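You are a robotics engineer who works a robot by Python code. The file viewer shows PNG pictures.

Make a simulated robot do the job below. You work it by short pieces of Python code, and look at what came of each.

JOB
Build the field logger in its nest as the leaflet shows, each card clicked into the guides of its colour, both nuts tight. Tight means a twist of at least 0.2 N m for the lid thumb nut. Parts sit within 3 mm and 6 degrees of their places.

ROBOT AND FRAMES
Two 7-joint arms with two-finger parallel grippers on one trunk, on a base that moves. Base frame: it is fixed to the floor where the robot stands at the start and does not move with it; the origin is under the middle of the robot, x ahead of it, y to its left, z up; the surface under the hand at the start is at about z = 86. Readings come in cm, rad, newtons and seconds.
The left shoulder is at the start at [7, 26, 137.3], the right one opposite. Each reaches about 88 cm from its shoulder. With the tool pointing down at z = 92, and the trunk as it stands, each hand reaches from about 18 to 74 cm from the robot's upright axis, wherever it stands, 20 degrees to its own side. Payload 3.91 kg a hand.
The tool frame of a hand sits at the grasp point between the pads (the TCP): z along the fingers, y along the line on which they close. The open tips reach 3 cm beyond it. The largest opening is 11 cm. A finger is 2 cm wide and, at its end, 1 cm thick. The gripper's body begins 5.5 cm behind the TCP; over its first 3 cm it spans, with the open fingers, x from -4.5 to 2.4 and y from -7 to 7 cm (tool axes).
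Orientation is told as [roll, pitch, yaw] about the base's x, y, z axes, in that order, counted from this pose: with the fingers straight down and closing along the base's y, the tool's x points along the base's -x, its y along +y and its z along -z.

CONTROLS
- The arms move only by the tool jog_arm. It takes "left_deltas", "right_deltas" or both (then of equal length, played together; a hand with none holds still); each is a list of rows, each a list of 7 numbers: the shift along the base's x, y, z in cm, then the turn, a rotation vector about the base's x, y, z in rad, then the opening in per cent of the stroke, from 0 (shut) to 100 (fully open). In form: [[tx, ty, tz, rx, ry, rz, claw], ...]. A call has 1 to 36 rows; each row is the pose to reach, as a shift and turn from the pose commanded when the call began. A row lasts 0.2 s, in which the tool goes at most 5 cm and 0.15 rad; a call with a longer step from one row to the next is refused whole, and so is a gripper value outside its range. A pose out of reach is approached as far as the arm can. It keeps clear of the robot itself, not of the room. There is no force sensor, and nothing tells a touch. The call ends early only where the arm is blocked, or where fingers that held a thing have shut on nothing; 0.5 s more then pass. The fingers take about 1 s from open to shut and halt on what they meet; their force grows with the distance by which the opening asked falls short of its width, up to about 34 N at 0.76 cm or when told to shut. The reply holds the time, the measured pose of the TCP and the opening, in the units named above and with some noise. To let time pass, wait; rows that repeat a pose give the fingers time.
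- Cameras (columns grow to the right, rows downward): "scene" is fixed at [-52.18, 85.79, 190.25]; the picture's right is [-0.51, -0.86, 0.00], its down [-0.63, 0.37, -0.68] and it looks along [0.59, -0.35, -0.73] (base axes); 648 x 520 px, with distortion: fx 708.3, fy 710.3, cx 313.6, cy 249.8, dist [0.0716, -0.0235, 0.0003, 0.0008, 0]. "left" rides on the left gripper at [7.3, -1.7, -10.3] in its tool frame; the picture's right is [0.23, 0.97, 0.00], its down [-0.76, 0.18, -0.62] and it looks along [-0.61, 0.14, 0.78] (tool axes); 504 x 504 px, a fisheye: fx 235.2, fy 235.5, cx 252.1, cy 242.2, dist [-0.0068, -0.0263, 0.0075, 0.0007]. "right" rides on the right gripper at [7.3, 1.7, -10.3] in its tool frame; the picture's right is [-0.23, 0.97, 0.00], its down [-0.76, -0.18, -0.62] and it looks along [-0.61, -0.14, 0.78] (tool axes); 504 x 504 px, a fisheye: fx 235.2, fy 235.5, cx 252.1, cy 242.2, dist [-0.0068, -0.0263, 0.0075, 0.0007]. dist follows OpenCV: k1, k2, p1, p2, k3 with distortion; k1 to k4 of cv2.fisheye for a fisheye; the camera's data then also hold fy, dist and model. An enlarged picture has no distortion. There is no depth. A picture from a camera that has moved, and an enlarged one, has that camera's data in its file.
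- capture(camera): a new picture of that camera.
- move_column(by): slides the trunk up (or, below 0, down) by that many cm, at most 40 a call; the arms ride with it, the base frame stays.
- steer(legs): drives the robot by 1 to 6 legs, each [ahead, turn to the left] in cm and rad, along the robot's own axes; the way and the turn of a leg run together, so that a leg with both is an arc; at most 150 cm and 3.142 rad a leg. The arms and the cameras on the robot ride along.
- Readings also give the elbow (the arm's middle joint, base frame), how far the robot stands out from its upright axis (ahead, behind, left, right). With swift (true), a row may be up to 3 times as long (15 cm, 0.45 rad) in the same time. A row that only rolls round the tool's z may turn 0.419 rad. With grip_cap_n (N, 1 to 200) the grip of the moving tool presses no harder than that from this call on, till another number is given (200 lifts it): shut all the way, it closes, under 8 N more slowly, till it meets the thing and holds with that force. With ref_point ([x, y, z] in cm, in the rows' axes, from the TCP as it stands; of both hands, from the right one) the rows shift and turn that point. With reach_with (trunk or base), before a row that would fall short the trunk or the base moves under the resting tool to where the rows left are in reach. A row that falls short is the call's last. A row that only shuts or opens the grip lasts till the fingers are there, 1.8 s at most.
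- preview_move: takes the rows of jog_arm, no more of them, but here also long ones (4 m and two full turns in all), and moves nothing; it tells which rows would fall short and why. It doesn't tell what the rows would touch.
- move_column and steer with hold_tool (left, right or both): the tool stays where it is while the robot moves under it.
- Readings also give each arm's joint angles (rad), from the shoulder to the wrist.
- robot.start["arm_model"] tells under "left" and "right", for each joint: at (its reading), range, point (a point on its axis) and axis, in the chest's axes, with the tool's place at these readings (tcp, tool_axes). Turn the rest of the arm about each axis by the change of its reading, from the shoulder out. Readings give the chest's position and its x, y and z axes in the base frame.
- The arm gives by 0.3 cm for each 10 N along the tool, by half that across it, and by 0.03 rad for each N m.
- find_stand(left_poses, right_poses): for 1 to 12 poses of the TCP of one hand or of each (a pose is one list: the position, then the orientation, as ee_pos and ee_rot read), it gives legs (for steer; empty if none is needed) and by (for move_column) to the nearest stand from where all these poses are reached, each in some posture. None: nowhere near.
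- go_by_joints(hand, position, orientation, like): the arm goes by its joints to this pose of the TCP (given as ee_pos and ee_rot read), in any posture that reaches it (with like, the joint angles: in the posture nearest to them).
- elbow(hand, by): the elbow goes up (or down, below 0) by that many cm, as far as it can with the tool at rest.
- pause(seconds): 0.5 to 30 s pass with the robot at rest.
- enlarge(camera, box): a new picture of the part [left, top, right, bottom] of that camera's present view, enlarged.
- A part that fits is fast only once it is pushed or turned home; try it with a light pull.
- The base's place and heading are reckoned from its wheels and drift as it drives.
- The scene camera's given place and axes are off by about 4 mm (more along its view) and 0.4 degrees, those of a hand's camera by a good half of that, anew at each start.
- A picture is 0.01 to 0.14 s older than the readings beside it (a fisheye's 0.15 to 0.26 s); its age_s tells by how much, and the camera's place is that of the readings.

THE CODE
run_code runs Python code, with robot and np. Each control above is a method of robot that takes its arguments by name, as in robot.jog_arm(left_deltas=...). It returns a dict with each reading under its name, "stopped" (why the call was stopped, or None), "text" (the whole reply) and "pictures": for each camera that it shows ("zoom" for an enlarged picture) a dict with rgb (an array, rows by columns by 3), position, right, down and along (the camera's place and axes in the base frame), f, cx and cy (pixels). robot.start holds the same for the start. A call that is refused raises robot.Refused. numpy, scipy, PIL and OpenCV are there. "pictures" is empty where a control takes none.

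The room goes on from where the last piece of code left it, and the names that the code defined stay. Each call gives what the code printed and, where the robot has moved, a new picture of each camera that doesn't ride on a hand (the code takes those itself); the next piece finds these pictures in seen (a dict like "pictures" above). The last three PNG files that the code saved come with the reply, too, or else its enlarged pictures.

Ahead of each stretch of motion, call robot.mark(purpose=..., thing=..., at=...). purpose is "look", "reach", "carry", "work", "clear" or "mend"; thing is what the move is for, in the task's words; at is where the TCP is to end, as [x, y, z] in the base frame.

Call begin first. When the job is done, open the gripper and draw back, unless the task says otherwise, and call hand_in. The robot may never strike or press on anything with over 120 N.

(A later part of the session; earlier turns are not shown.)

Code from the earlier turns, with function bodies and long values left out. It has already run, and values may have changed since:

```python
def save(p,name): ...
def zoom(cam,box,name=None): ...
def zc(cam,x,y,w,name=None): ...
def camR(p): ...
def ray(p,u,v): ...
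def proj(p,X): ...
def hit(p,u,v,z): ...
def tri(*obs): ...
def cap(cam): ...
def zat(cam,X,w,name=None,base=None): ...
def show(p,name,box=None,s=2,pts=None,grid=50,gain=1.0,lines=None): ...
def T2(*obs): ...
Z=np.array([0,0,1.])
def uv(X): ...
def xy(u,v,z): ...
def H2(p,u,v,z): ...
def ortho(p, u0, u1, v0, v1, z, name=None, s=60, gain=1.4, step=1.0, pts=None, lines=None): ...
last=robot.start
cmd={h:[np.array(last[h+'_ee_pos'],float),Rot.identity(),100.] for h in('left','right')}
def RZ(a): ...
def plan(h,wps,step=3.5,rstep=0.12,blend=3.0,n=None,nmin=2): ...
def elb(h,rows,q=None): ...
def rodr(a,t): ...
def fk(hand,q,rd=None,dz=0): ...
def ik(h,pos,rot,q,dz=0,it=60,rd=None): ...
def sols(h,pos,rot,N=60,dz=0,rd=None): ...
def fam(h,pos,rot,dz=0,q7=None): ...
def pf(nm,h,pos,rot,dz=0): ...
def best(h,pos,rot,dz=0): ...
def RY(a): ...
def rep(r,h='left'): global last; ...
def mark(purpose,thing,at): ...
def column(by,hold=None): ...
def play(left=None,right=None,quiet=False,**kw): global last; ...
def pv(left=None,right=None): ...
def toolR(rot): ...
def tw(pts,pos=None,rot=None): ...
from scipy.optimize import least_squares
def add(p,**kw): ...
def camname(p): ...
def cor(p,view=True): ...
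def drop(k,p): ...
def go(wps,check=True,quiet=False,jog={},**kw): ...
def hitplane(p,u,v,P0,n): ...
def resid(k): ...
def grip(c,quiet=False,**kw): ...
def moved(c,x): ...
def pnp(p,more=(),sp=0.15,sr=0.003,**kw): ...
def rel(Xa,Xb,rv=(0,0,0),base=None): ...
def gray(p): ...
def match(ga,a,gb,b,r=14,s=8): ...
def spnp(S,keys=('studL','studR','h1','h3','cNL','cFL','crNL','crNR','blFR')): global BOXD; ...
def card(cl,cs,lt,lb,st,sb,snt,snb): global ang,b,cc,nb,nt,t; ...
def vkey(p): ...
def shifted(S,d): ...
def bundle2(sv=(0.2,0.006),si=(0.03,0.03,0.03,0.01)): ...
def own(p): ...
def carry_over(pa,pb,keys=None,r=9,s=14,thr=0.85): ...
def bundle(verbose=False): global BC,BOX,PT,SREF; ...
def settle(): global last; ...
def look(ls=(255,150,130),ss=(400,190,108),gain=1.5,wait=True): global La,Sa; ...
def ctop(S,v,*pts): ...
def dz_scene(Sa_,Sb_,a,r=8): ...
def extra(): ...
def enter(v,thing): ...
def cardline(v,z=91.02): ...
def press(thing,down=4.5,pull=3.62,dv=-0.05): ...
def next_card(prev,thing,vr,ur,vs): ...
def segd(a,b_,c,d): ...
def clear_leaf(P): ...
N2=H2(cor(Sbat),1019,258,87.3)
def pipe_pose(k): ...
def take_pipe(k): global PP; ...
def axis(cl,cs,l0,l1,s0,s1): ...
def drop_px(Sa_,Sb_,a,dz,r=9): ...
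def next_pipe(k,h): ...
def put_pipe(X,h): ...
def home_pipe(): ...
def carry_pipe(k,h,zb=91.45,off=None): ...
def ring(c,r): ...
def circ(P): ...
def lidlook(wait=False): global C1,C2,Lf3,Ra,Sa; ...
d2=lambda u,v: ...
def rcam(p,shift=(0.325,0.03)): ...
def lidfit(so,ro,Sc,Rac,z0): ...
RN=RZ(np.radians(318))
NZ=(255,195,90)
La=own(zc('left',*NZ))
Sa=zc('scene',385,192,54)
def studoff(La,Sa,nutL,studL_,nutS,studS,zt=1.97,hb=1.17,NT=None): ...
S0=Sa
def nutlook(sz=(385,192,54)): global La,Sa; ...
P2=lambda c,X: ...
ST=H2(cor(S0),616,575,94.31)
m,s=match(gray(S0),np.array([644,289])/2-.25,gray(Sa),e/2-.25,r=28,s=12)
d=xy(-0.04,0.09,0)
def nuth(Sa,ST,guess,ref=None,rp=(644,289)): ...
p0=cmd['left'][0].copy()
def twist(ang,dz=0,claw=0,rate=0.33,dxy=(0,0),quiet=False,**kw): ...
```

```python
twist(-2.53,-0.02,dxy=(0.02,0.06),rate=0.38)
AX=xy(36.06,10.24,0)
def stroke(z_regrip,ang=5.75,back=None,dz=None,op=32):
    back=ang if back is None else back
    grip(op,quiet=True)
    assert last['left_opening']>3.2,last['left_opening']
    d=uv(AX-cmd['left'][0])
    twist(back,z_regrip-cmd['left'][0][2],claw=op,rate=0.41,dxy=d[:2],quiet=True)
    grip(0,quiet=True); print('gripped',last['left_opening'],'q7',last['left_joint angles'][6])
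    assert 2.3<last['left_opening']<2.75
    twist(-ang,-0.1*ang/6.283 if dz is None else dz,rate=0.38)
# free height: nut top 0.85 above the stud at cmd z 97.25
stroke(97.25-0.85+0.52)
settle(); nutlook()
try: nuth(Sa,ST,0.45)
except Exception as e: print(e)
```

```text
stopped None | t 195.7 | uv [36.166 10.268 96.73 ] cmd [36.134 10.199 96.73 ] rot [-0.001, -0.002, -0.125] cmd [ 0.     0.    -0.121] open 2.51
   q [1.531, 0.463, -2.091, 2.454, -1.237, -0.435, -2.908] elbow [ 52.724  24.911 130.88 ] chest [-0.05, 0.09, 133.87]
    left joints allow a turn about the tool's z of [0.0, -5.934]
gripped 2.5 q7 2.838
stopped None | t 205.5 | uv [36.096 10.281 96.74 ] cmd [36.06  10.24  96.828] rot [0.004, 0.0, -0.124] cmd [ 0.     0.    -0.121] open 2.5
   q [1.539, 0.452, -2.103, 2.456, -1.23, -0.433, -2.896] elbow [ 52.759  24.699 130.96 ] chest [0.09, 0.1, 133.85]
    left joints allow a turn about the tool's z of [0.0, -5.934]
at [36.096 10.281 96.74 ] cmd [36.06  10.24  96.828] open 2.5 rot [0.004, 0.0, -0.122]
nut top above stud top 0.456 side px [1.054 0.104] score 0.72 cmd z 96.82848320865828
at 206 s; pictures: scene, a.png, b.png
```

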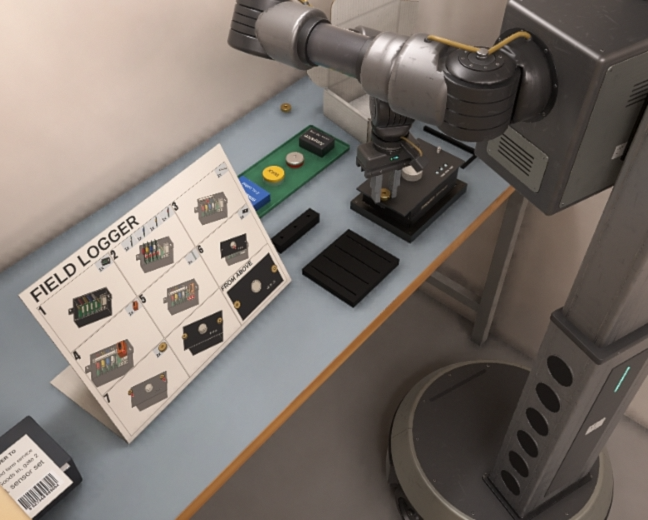

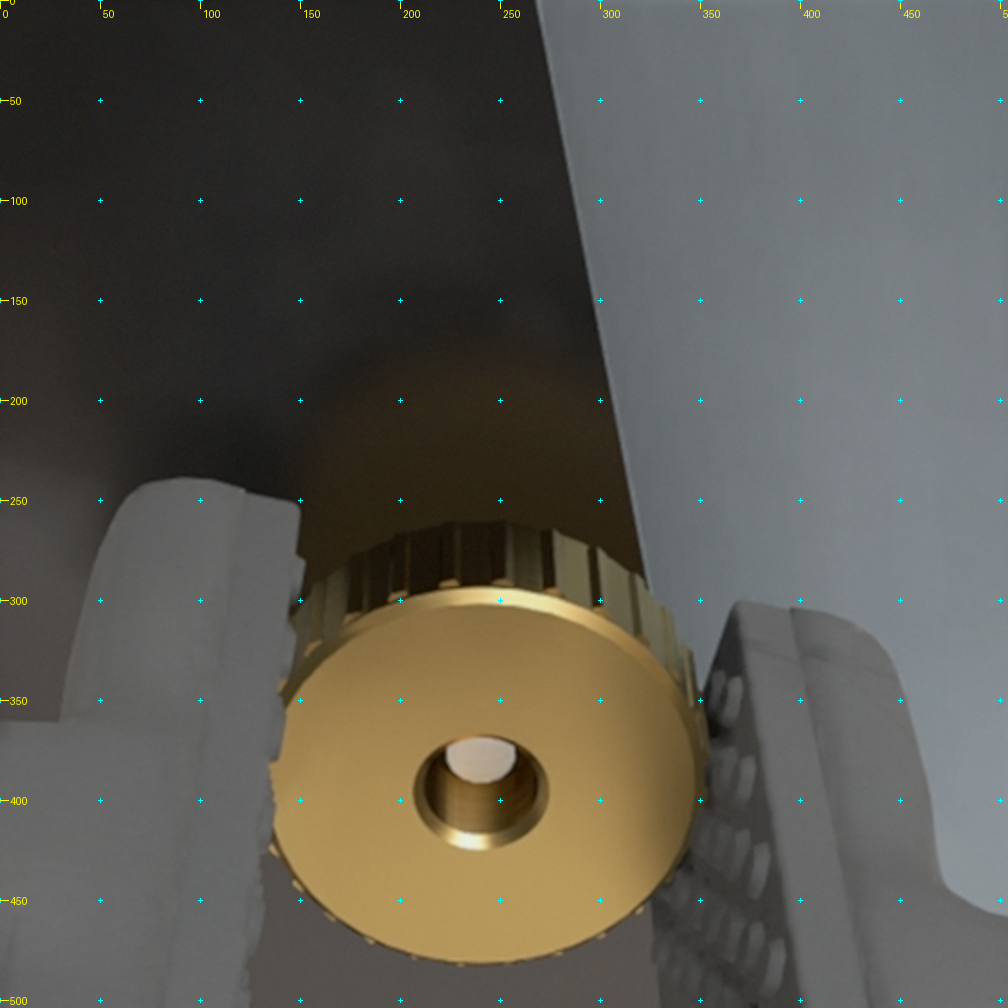

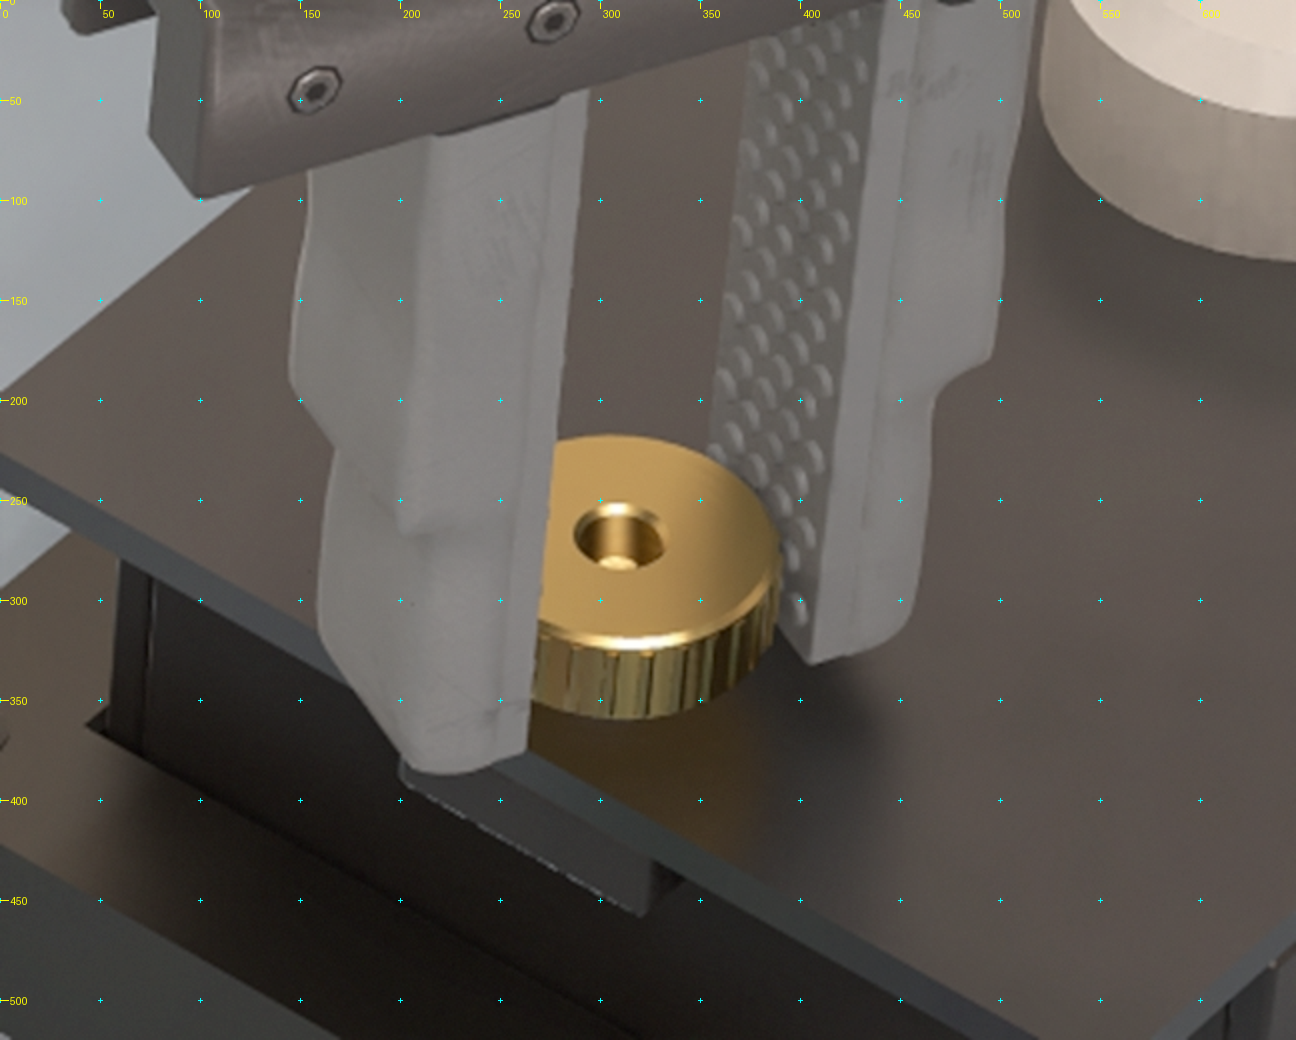

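```python
def stroke(z_regrip,ang=5.75,back=None,dz=None,op=32):
    global Lg
    back=ang if back is None else back
    grip(op,quiet=True)
    assert last['left_opening']>3.2,last['left_opening']
    d=uv(AX-cmd['left'][0])
    twist(back,z_regrip-cmd['left'][0][2],claw=op,rate=0.41,dxy=d[:2],quiet=True)
    grip(0,quiet=True); print('gripped',last['left_opening'],'q7',last['left_joint angles'][6])
    assert 2.3<last['left_opening']<2.75
    Lg=own(zc('left',*NZ))
    twist(-ang,-0.1*ang/6.283 if dz is None else dz,rate=0.38)
def pair(A,B,name='a.png'):
    im=np.vstack([np.asarray(p['rgb'])[230:500,100:400] for p in (A,B)]); show({'rgb':im},name,s=2.5,gain=1.4,grid=25)
AX=xy(36.08,10.21,0)
stroke(96.83)
settle(); nutlook(); pair(Lg,La)
nuth(Sa,ST,0.35)
```

```text
gripped 2.49 q7 2.841
stopped None | t 216.0 | uv [36.001 10.186 96.57 ] cmd [36.08  10.21  96.738] rot [0.0, -0.004, -0.121] cmd [ 0.     0.    -0.121] open 2.49
   q [1.506, 0.468, -2.054, 2.457, -1.278, -0.433, -2.892] elbow [ 52.564  25.313 130.39 ] chest [0.01, 0.02, 133.87]
    left joints allow a turn about the tool's z of [0.0, -5.934]
at [36.001 10.186 96.57 ] cmd [36.08  10.21  96.738] open 2.49 rot [0.002, -0.004, -0.121]
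nut top above stud top 0.353 side px [-4.444 -0.437] score 0.57 cmd z 96.73848320865828
at 217 s; pictures: scene, b.png, a.png
```

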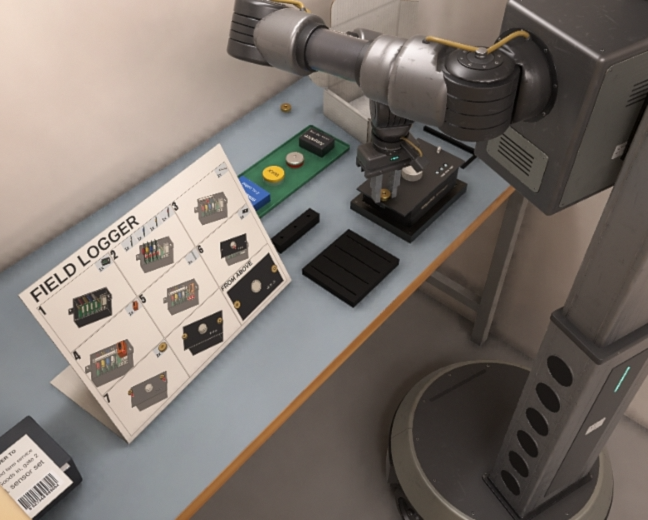

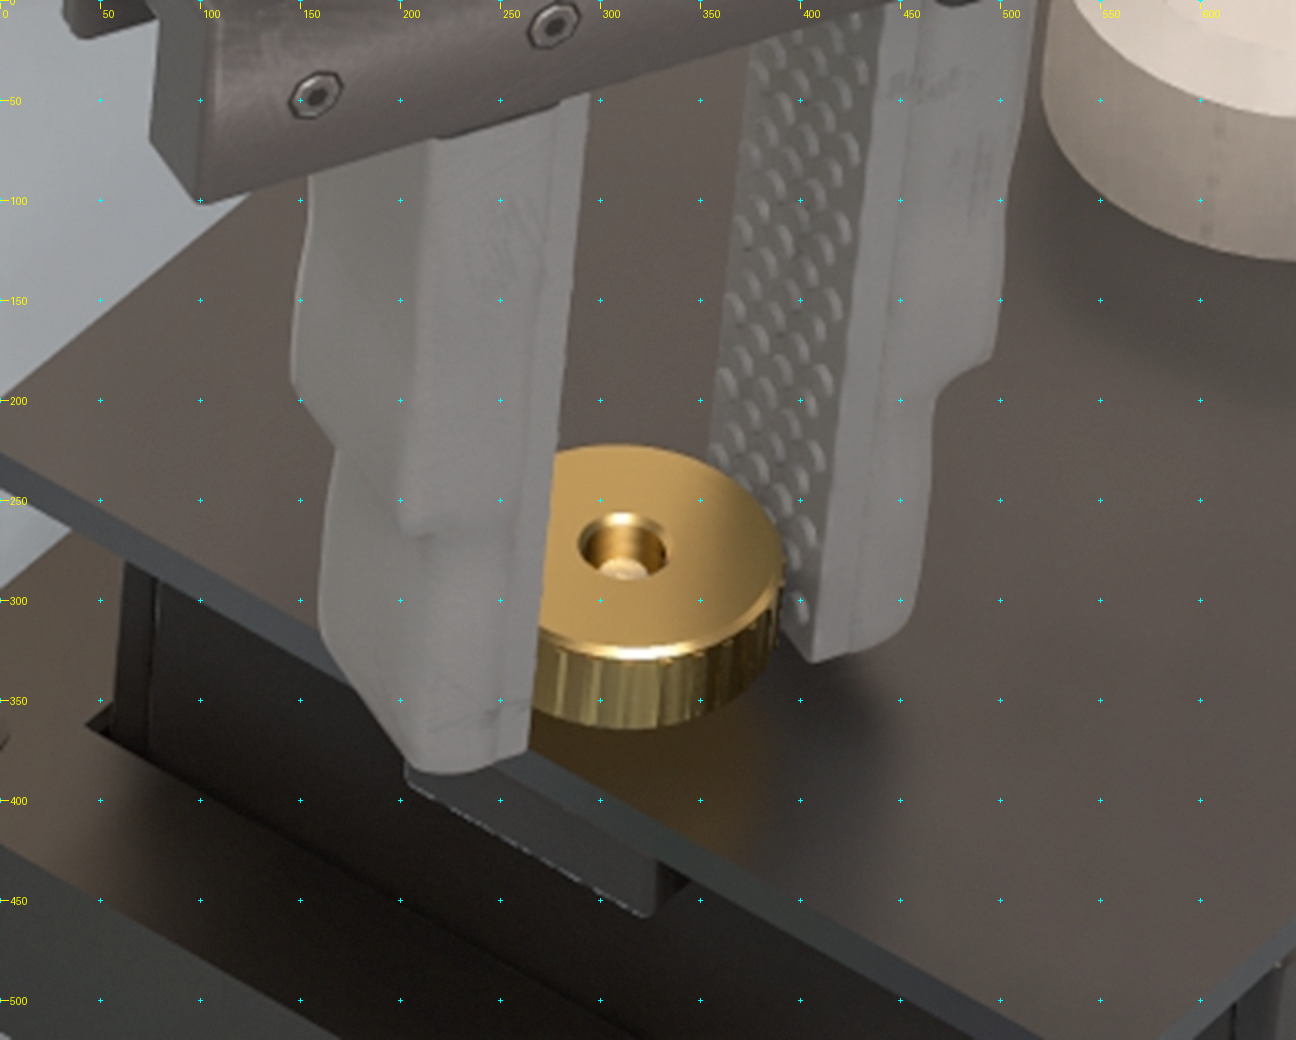

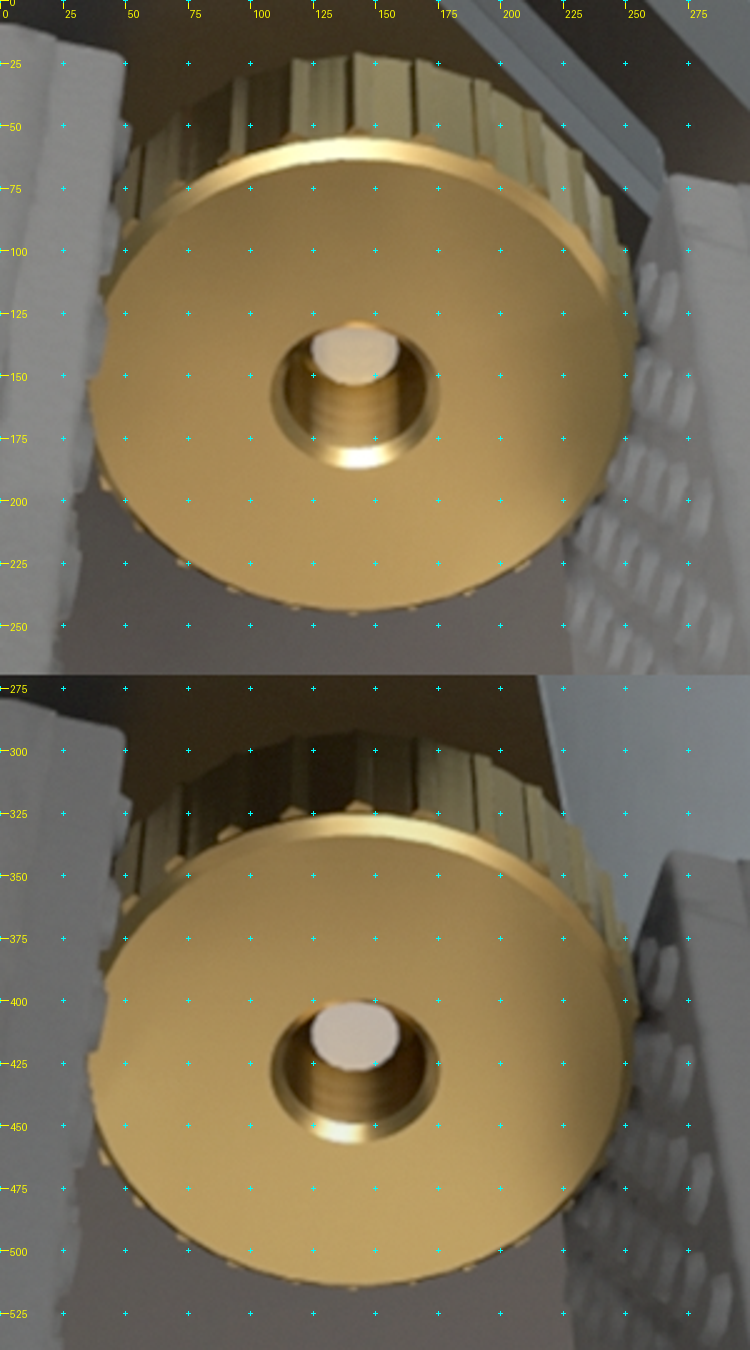

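```python
AX=xy(36.07,10.24,0)
stroke(96.72)
settle(); nutlook(); pair(Lg,La)
```

```text
gripped 2.49 q7 2.831
stopped None | t 225.9 | uv [35.963 10.357 96.52 ] cmd [36.07  10.24  96.628] rot [0.001, 0.005, -0.127] cmd [ 0.     0.    -0.121] open 2.48
   q [1.506, 0.471, -2.059, 2.452, -1.269, -0.426, -2.911] elbow [ 52.738  25.55  129.75 ] chest [0.05, 0.02, 133.84]
    left joints allow a turn about the tool's z of [0.0, -5.934]
at [35.963 10.357 96.52 ] cmd [36.07  10.24  96.628] open 2.48 rot [0.001, 0.006, -0.125]
at 226 s; pictures: scene, b.png, a.png
```

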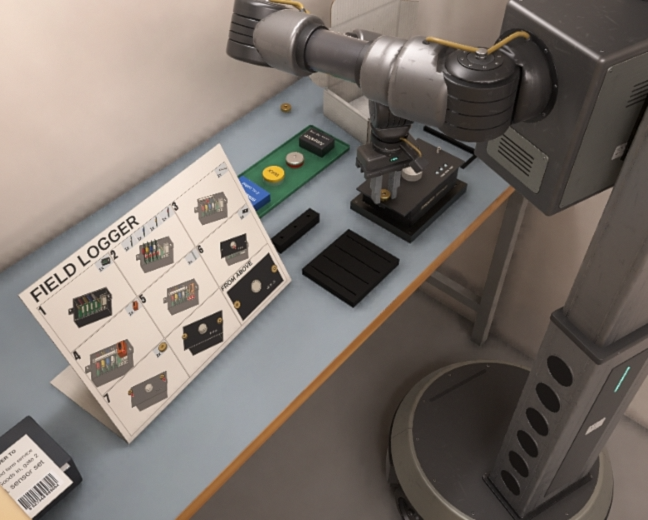

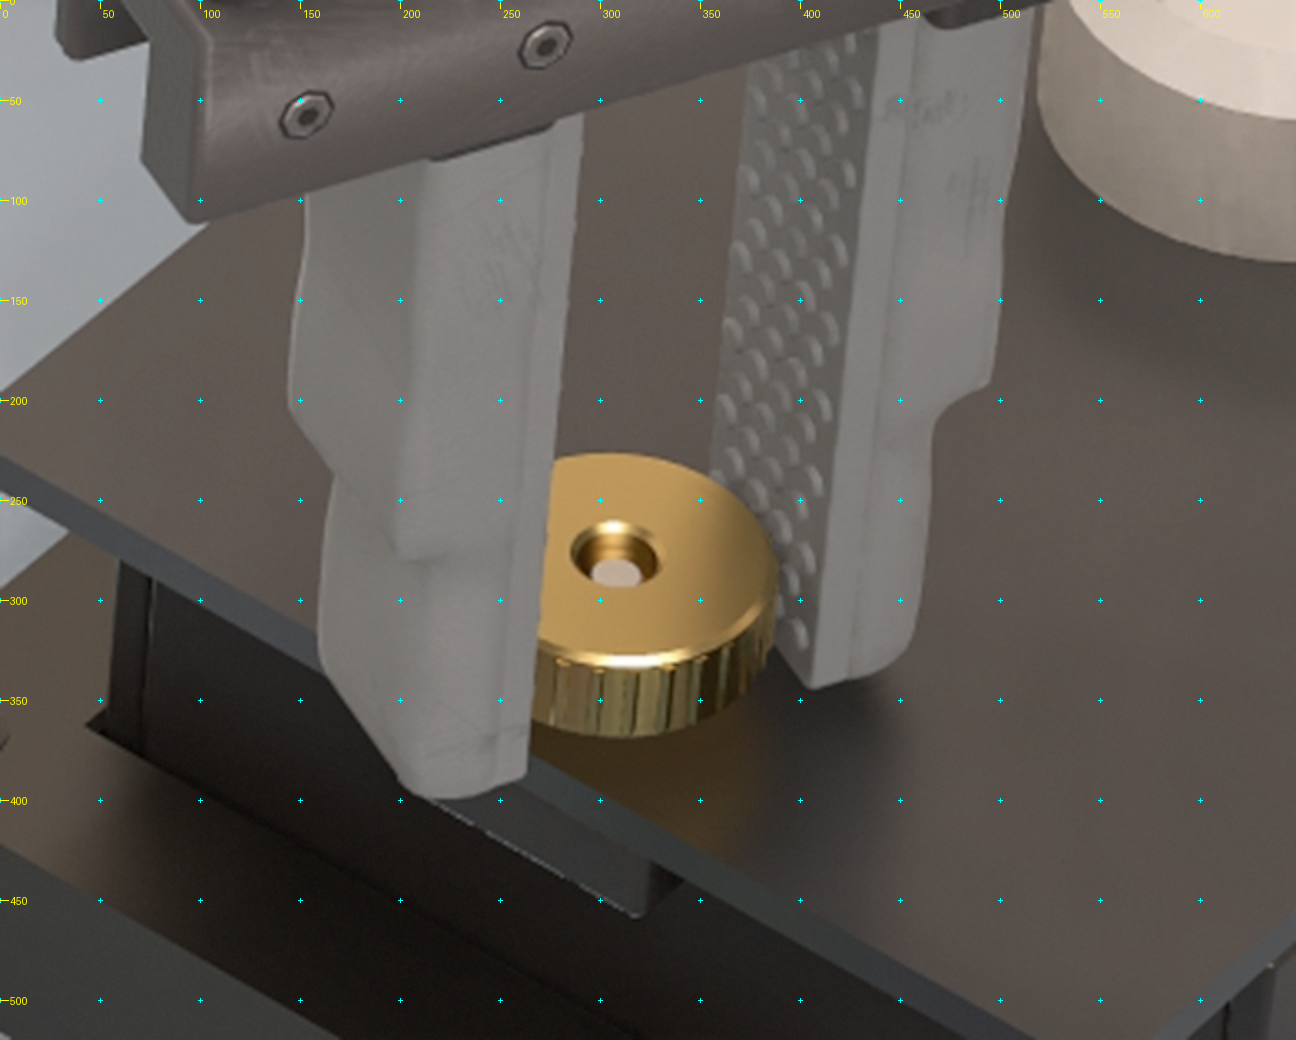

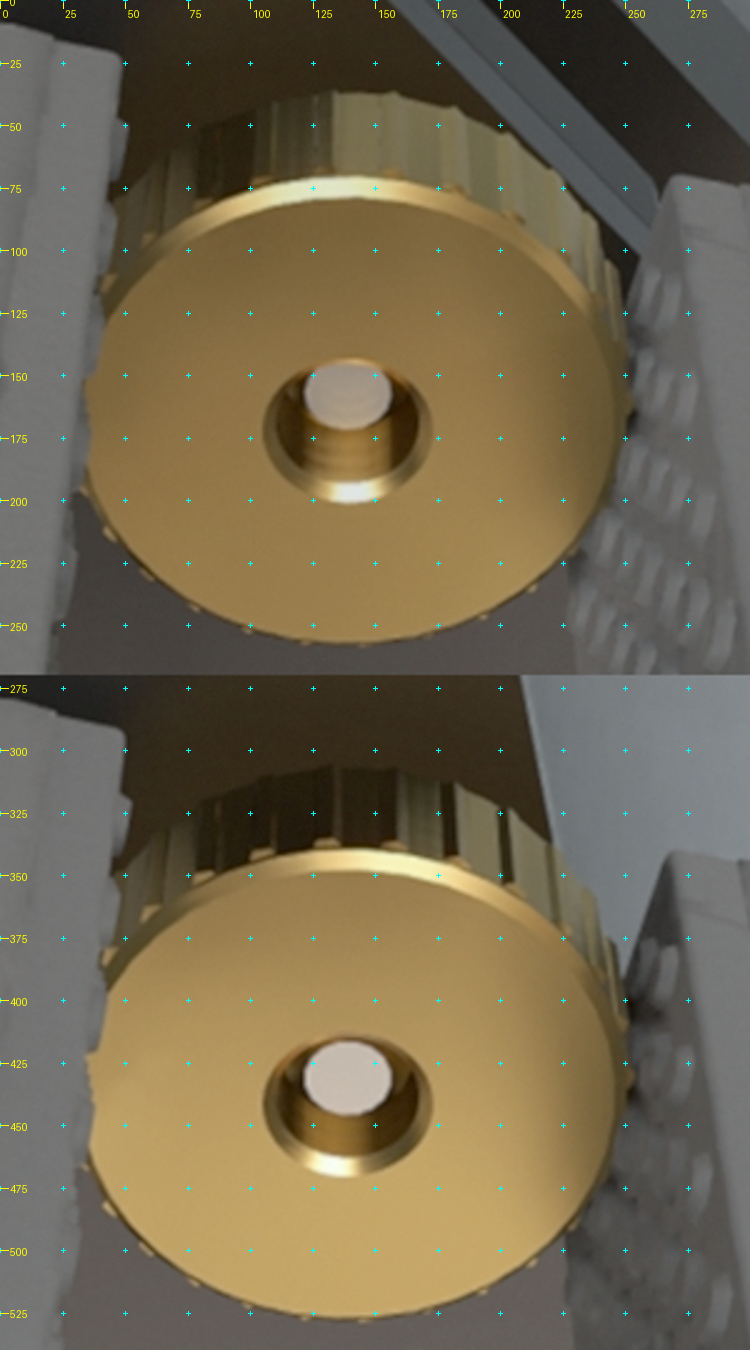

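```python
AX=xy(36.08,10.22,0)
stroke(96.63,ang=3.3,back=5.75)
settle(); nutlook(); pair(Lg,La); nuth(Sa,ST,0.2)
```

```text
gripped 2.48 q7 2.836
stopped None | t 234.2 | uv [36.071 10.205 96.43 ] cmd [36.08  10.22  96.577] rot [0.002, 0.0, 2.331] cmd [0.    0.    2.329] open 2.51
   q [1.538, 0.459, -2.107, 2.45, -1.22, -0.435, -0.459] elbow [ 52.721  24.996 131.07 ] chest [0.08, 0.01, 133.85]
    left joints allow a turn about the tool's z of [2.443, -3.491]
at [36.071 10.205 96.43 ] cmd [36.08  10.22  96.577] open 2.51 rot [0.002, 0.0, 2.329]
nut top above stud top 0.217 side px [-0.172 -0.017] score 0.60 cmd z 96.57747731975171
at 235 s; pictures: scene, b.png, a.png
```

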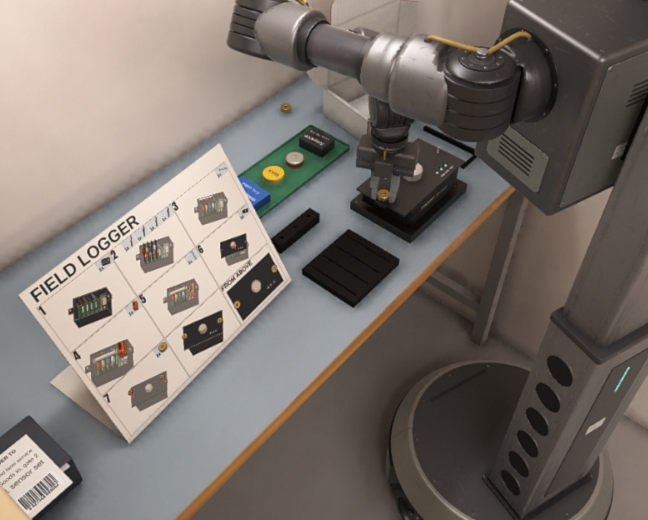

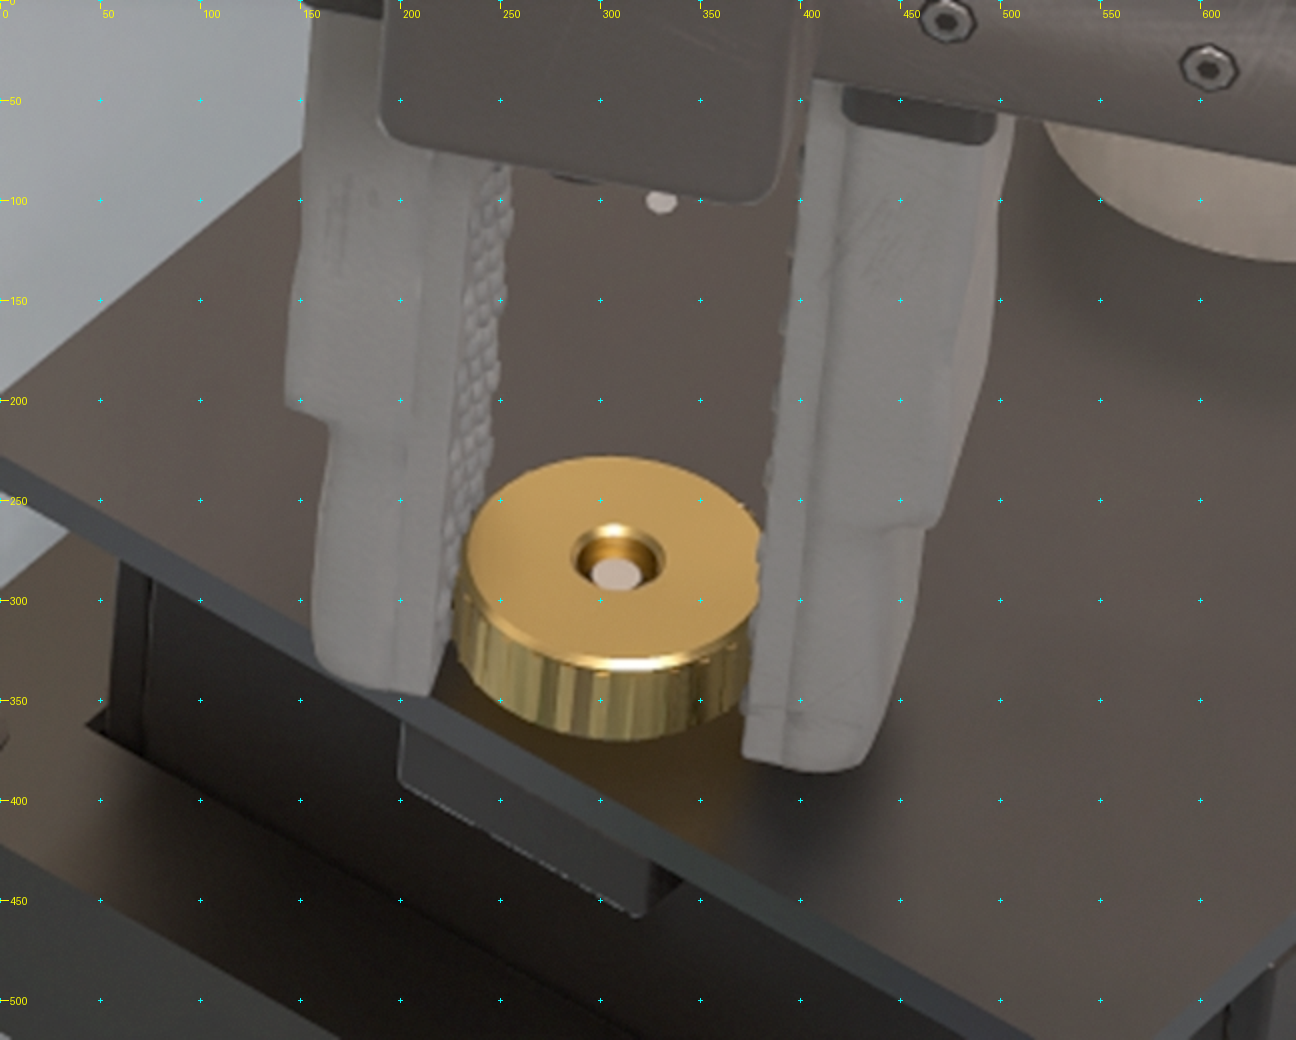

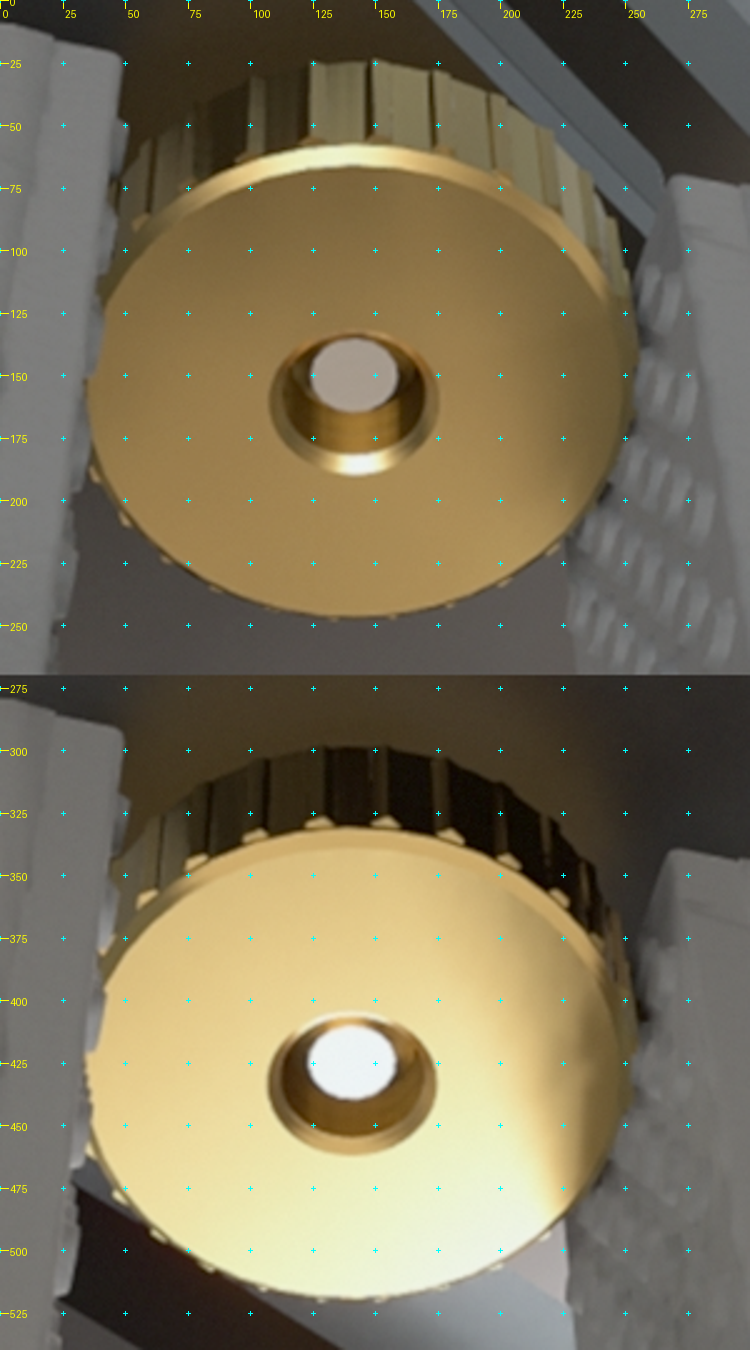

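```python
Sp,Lp=Sa,La
r=twist(-0.35,0,rate=0.12)
settle(); nutlook(); pair(Lp,La)
def spair(A,B,name='b.png',box=(220,215,400,385)):
    im=np.vstack([np.asarray(p['rgb'])[box[1]:box[3],box[0]:box[2]] for p in (A,B)]); show({'rgb':im},name,s=4,gain=1.4,grid=25)
spair(Sp,Sa)
```

```text
stopped None | t 236.0 | uv [36.067 10.164 96.42 ] cmd [36.08  10.22  96.577] rot [0.0, -0.001, 1.985] cmd [0.    0.    1.979] open 2.49
   q [1.524, 0.461, -2.086, 2.45, -1.244, -0.431, -0.799] elbow [ 52.475  25.206 130.6  ] chest [0.07, 0.02, 133.85]
    left joints allow a turn about the tool's z of [2.094, -3.84]
at [36.067 10.164 96.42 ] cmd [36.08  10.22  96.577] open 2.48 rot [-0.001, -0.001, 1.984]
at 237 s; pictures: scene, a.png, b.png
```

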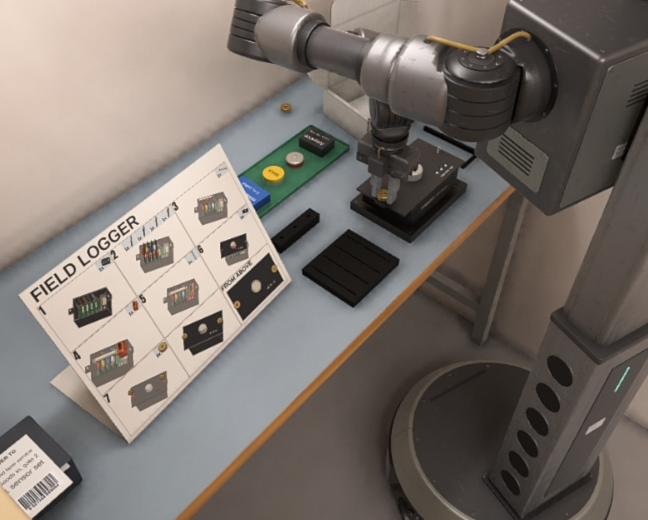

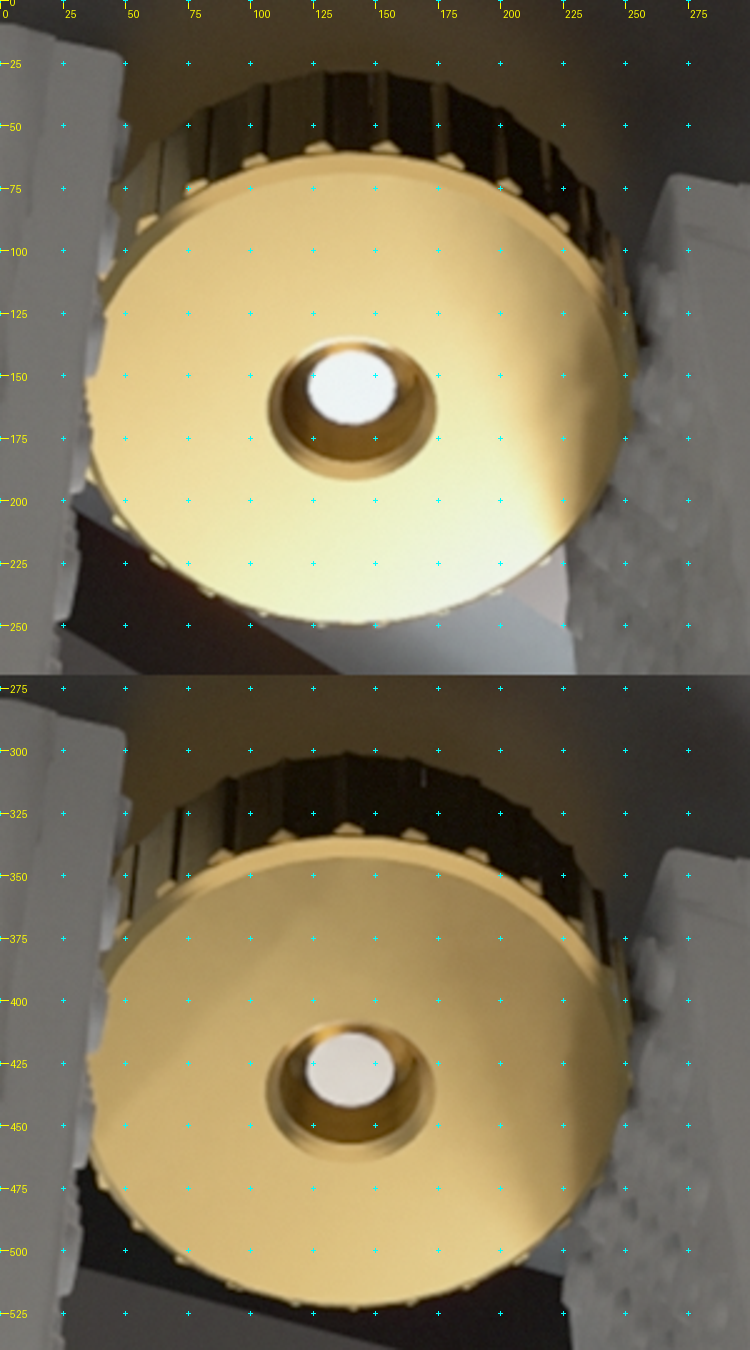

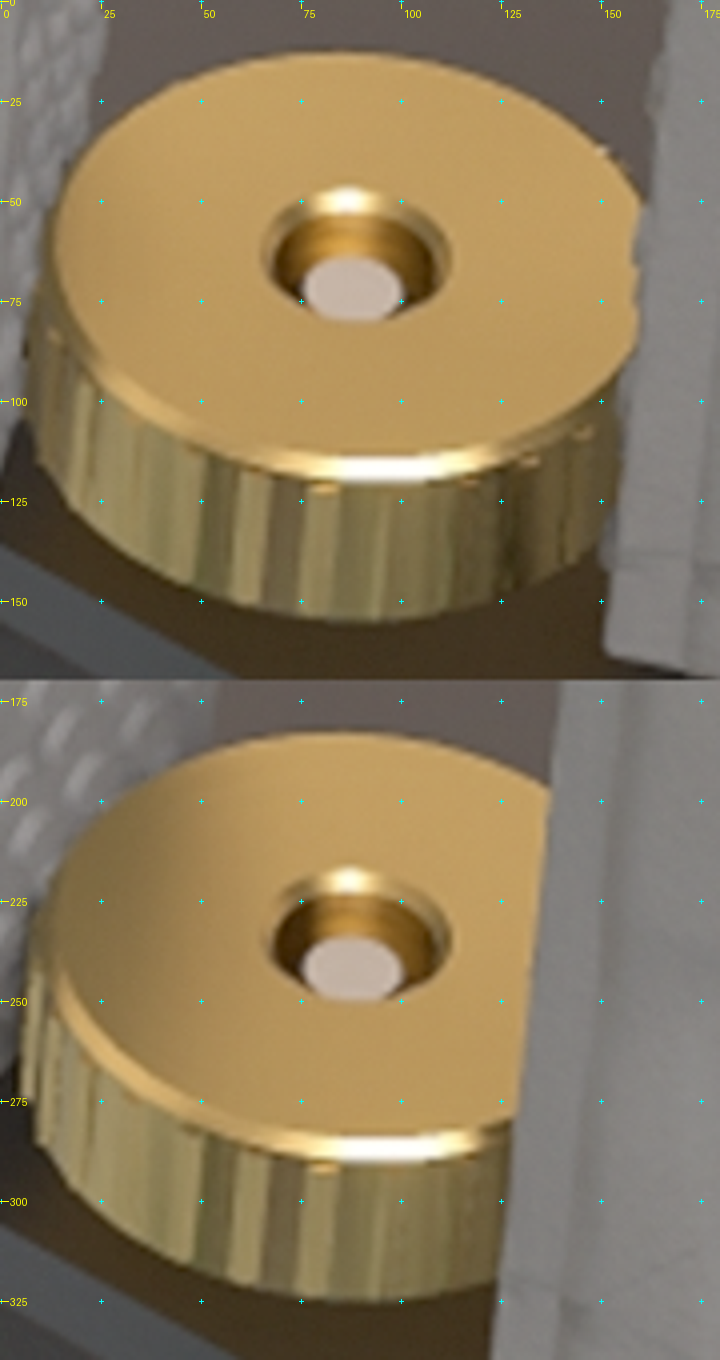

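```python
Sp,Lp=Sa,La
r=twist(-0.45,0,rate=0.12,grip_cap_n=200)
settle(); nutlook(); pair(Lp,La); spair(Sp,Sa)
Lf=own(cap('left')); show(Lf,'c.png',gain=1.4)
```

```text
stopped None | t 237.8 | uv [36.052 10.18  96.42 ] cmd [36.08  10.22  96.577] rot [-0.001, -0.005, 1.539] cmd [0.    0.    1.529] open 2.45
   q [1.518, 0.461, -2.079, 2.452, -1.253, -0.433, -1.241] elbow [ 52.803  24.863 130.49 ] chest [0.07, 0.04, 133.86]
    left joints allow a turn about the tool's z of [1.745, -4.189]
at [36.055 10.189 96.42 ] cmd [36.08  10.22  96.577] open 2.44 rot [-0.001, -0.002, 1.537]
at 238 s; pictures: scene, a.png, b.png, c.png
```

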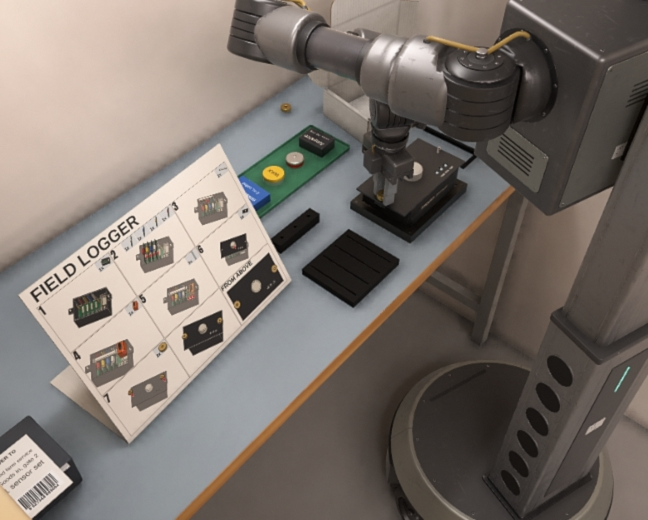

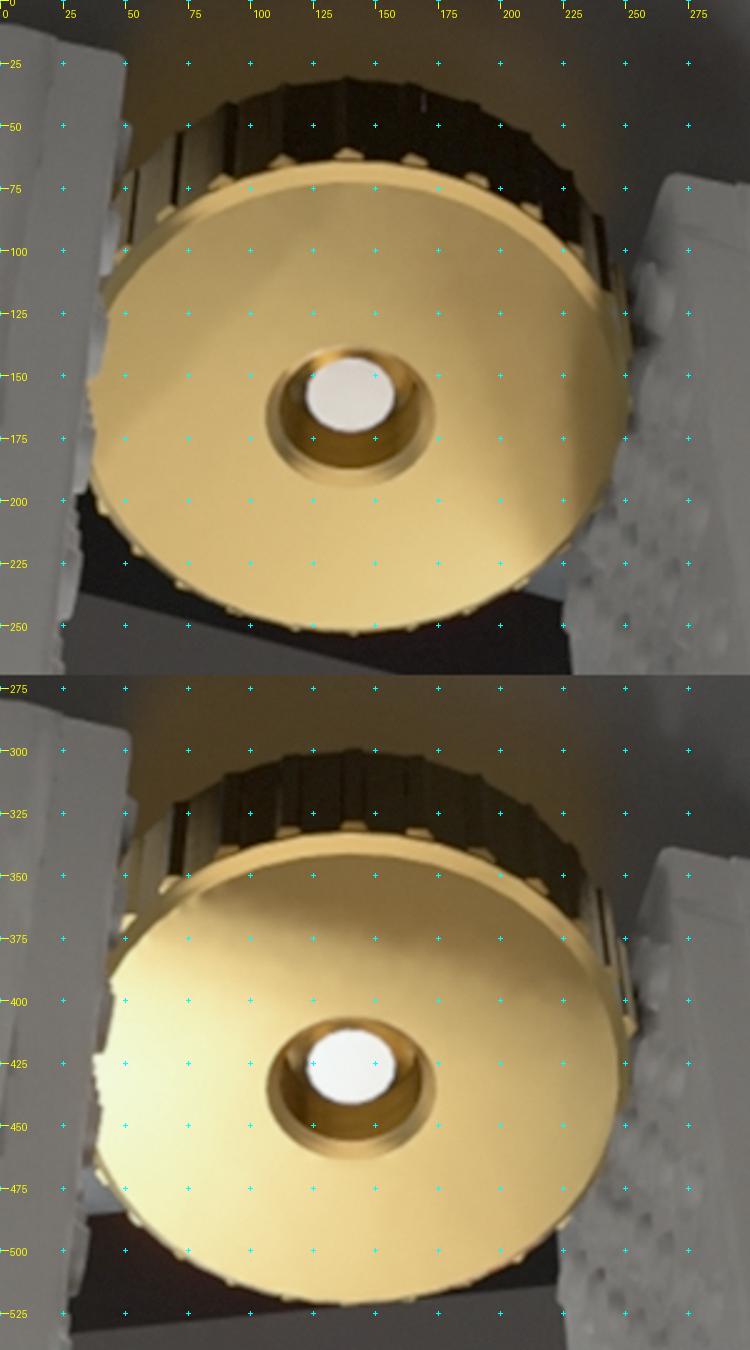

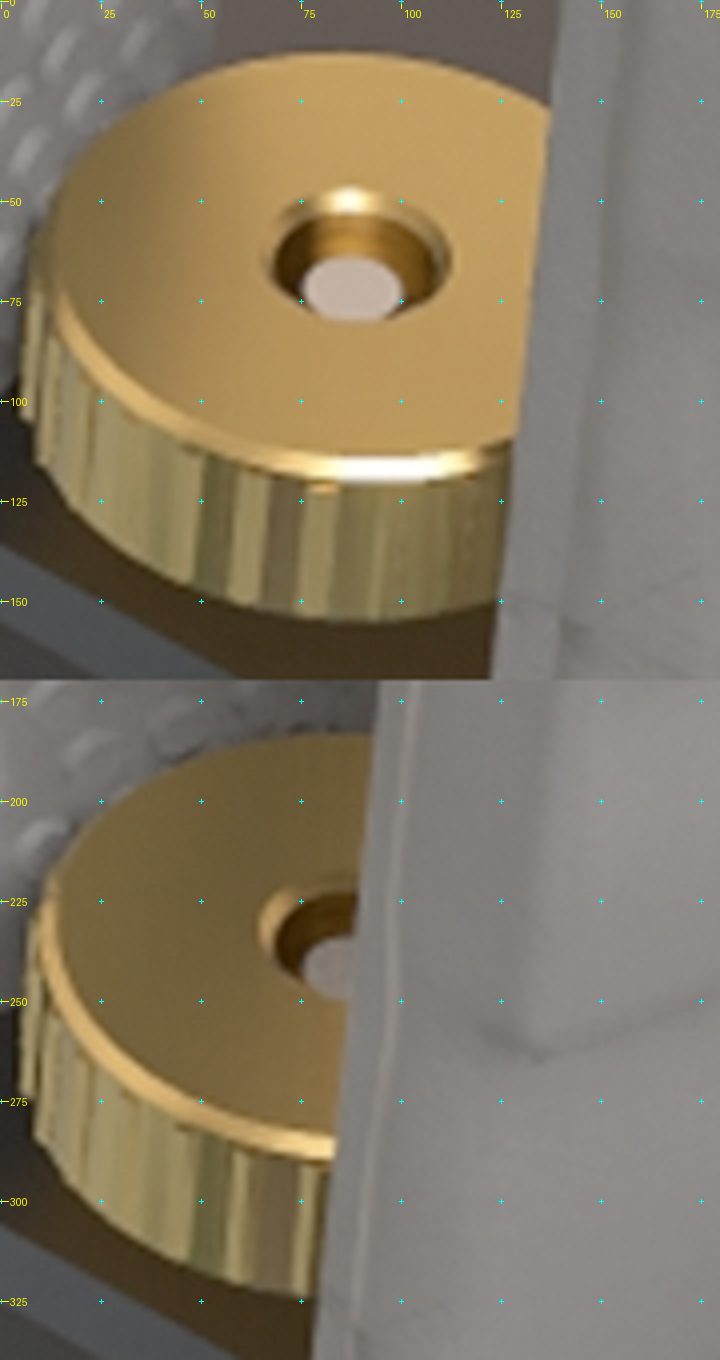

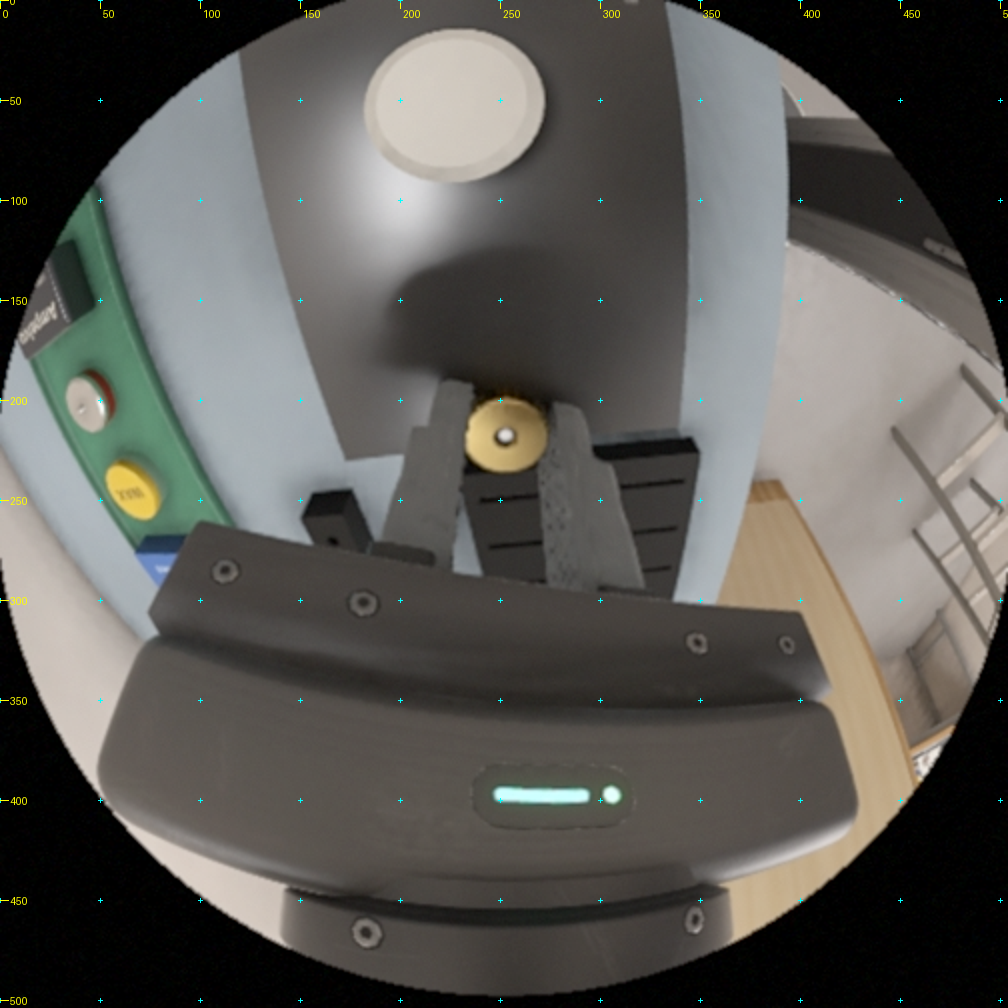

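```python
W0=zc('left',228,70,120)
Sf=cor(zc('scene',325,75,150)); Rf=cap('right')
FL=[xy(69.4,-11,94),xy(69,-5,96),xy(69.8,-5,106),xy(69.8,-11,108)]
show(Sf,'a.png',gain=1.3,lines=[FL,[xy(83.5,10,86),xy(83.5,-20,86)]],pts=[N2])
show(cor(Rf),'b.png',gain=1.3,lines=[FL,[xy(83.5,v,86) for v in range(-30,20,5)]],pts=[N2])
P,Ax,t,Rm=fk('left',np.array(last['left_joint angles'])); print([np.round(Rm.T@(p-t),1) for p in P[4:]])
Sh=zc('scene',390,150,110); show(cor(Sh),'c.png',gain=1.5,pts=tw([[0,0,z] for z in (0,-5.5,-10,-15,-20)],cmd['left'][0],cmd['left'][1]))
```

```text
[array([  1. ,  -3.1, -26. ]), array([  0.,   0., -19.]), array([ -0. ,   0. , -13.5])]
at 238 s; pictures: a.png, b.png, c.png
```

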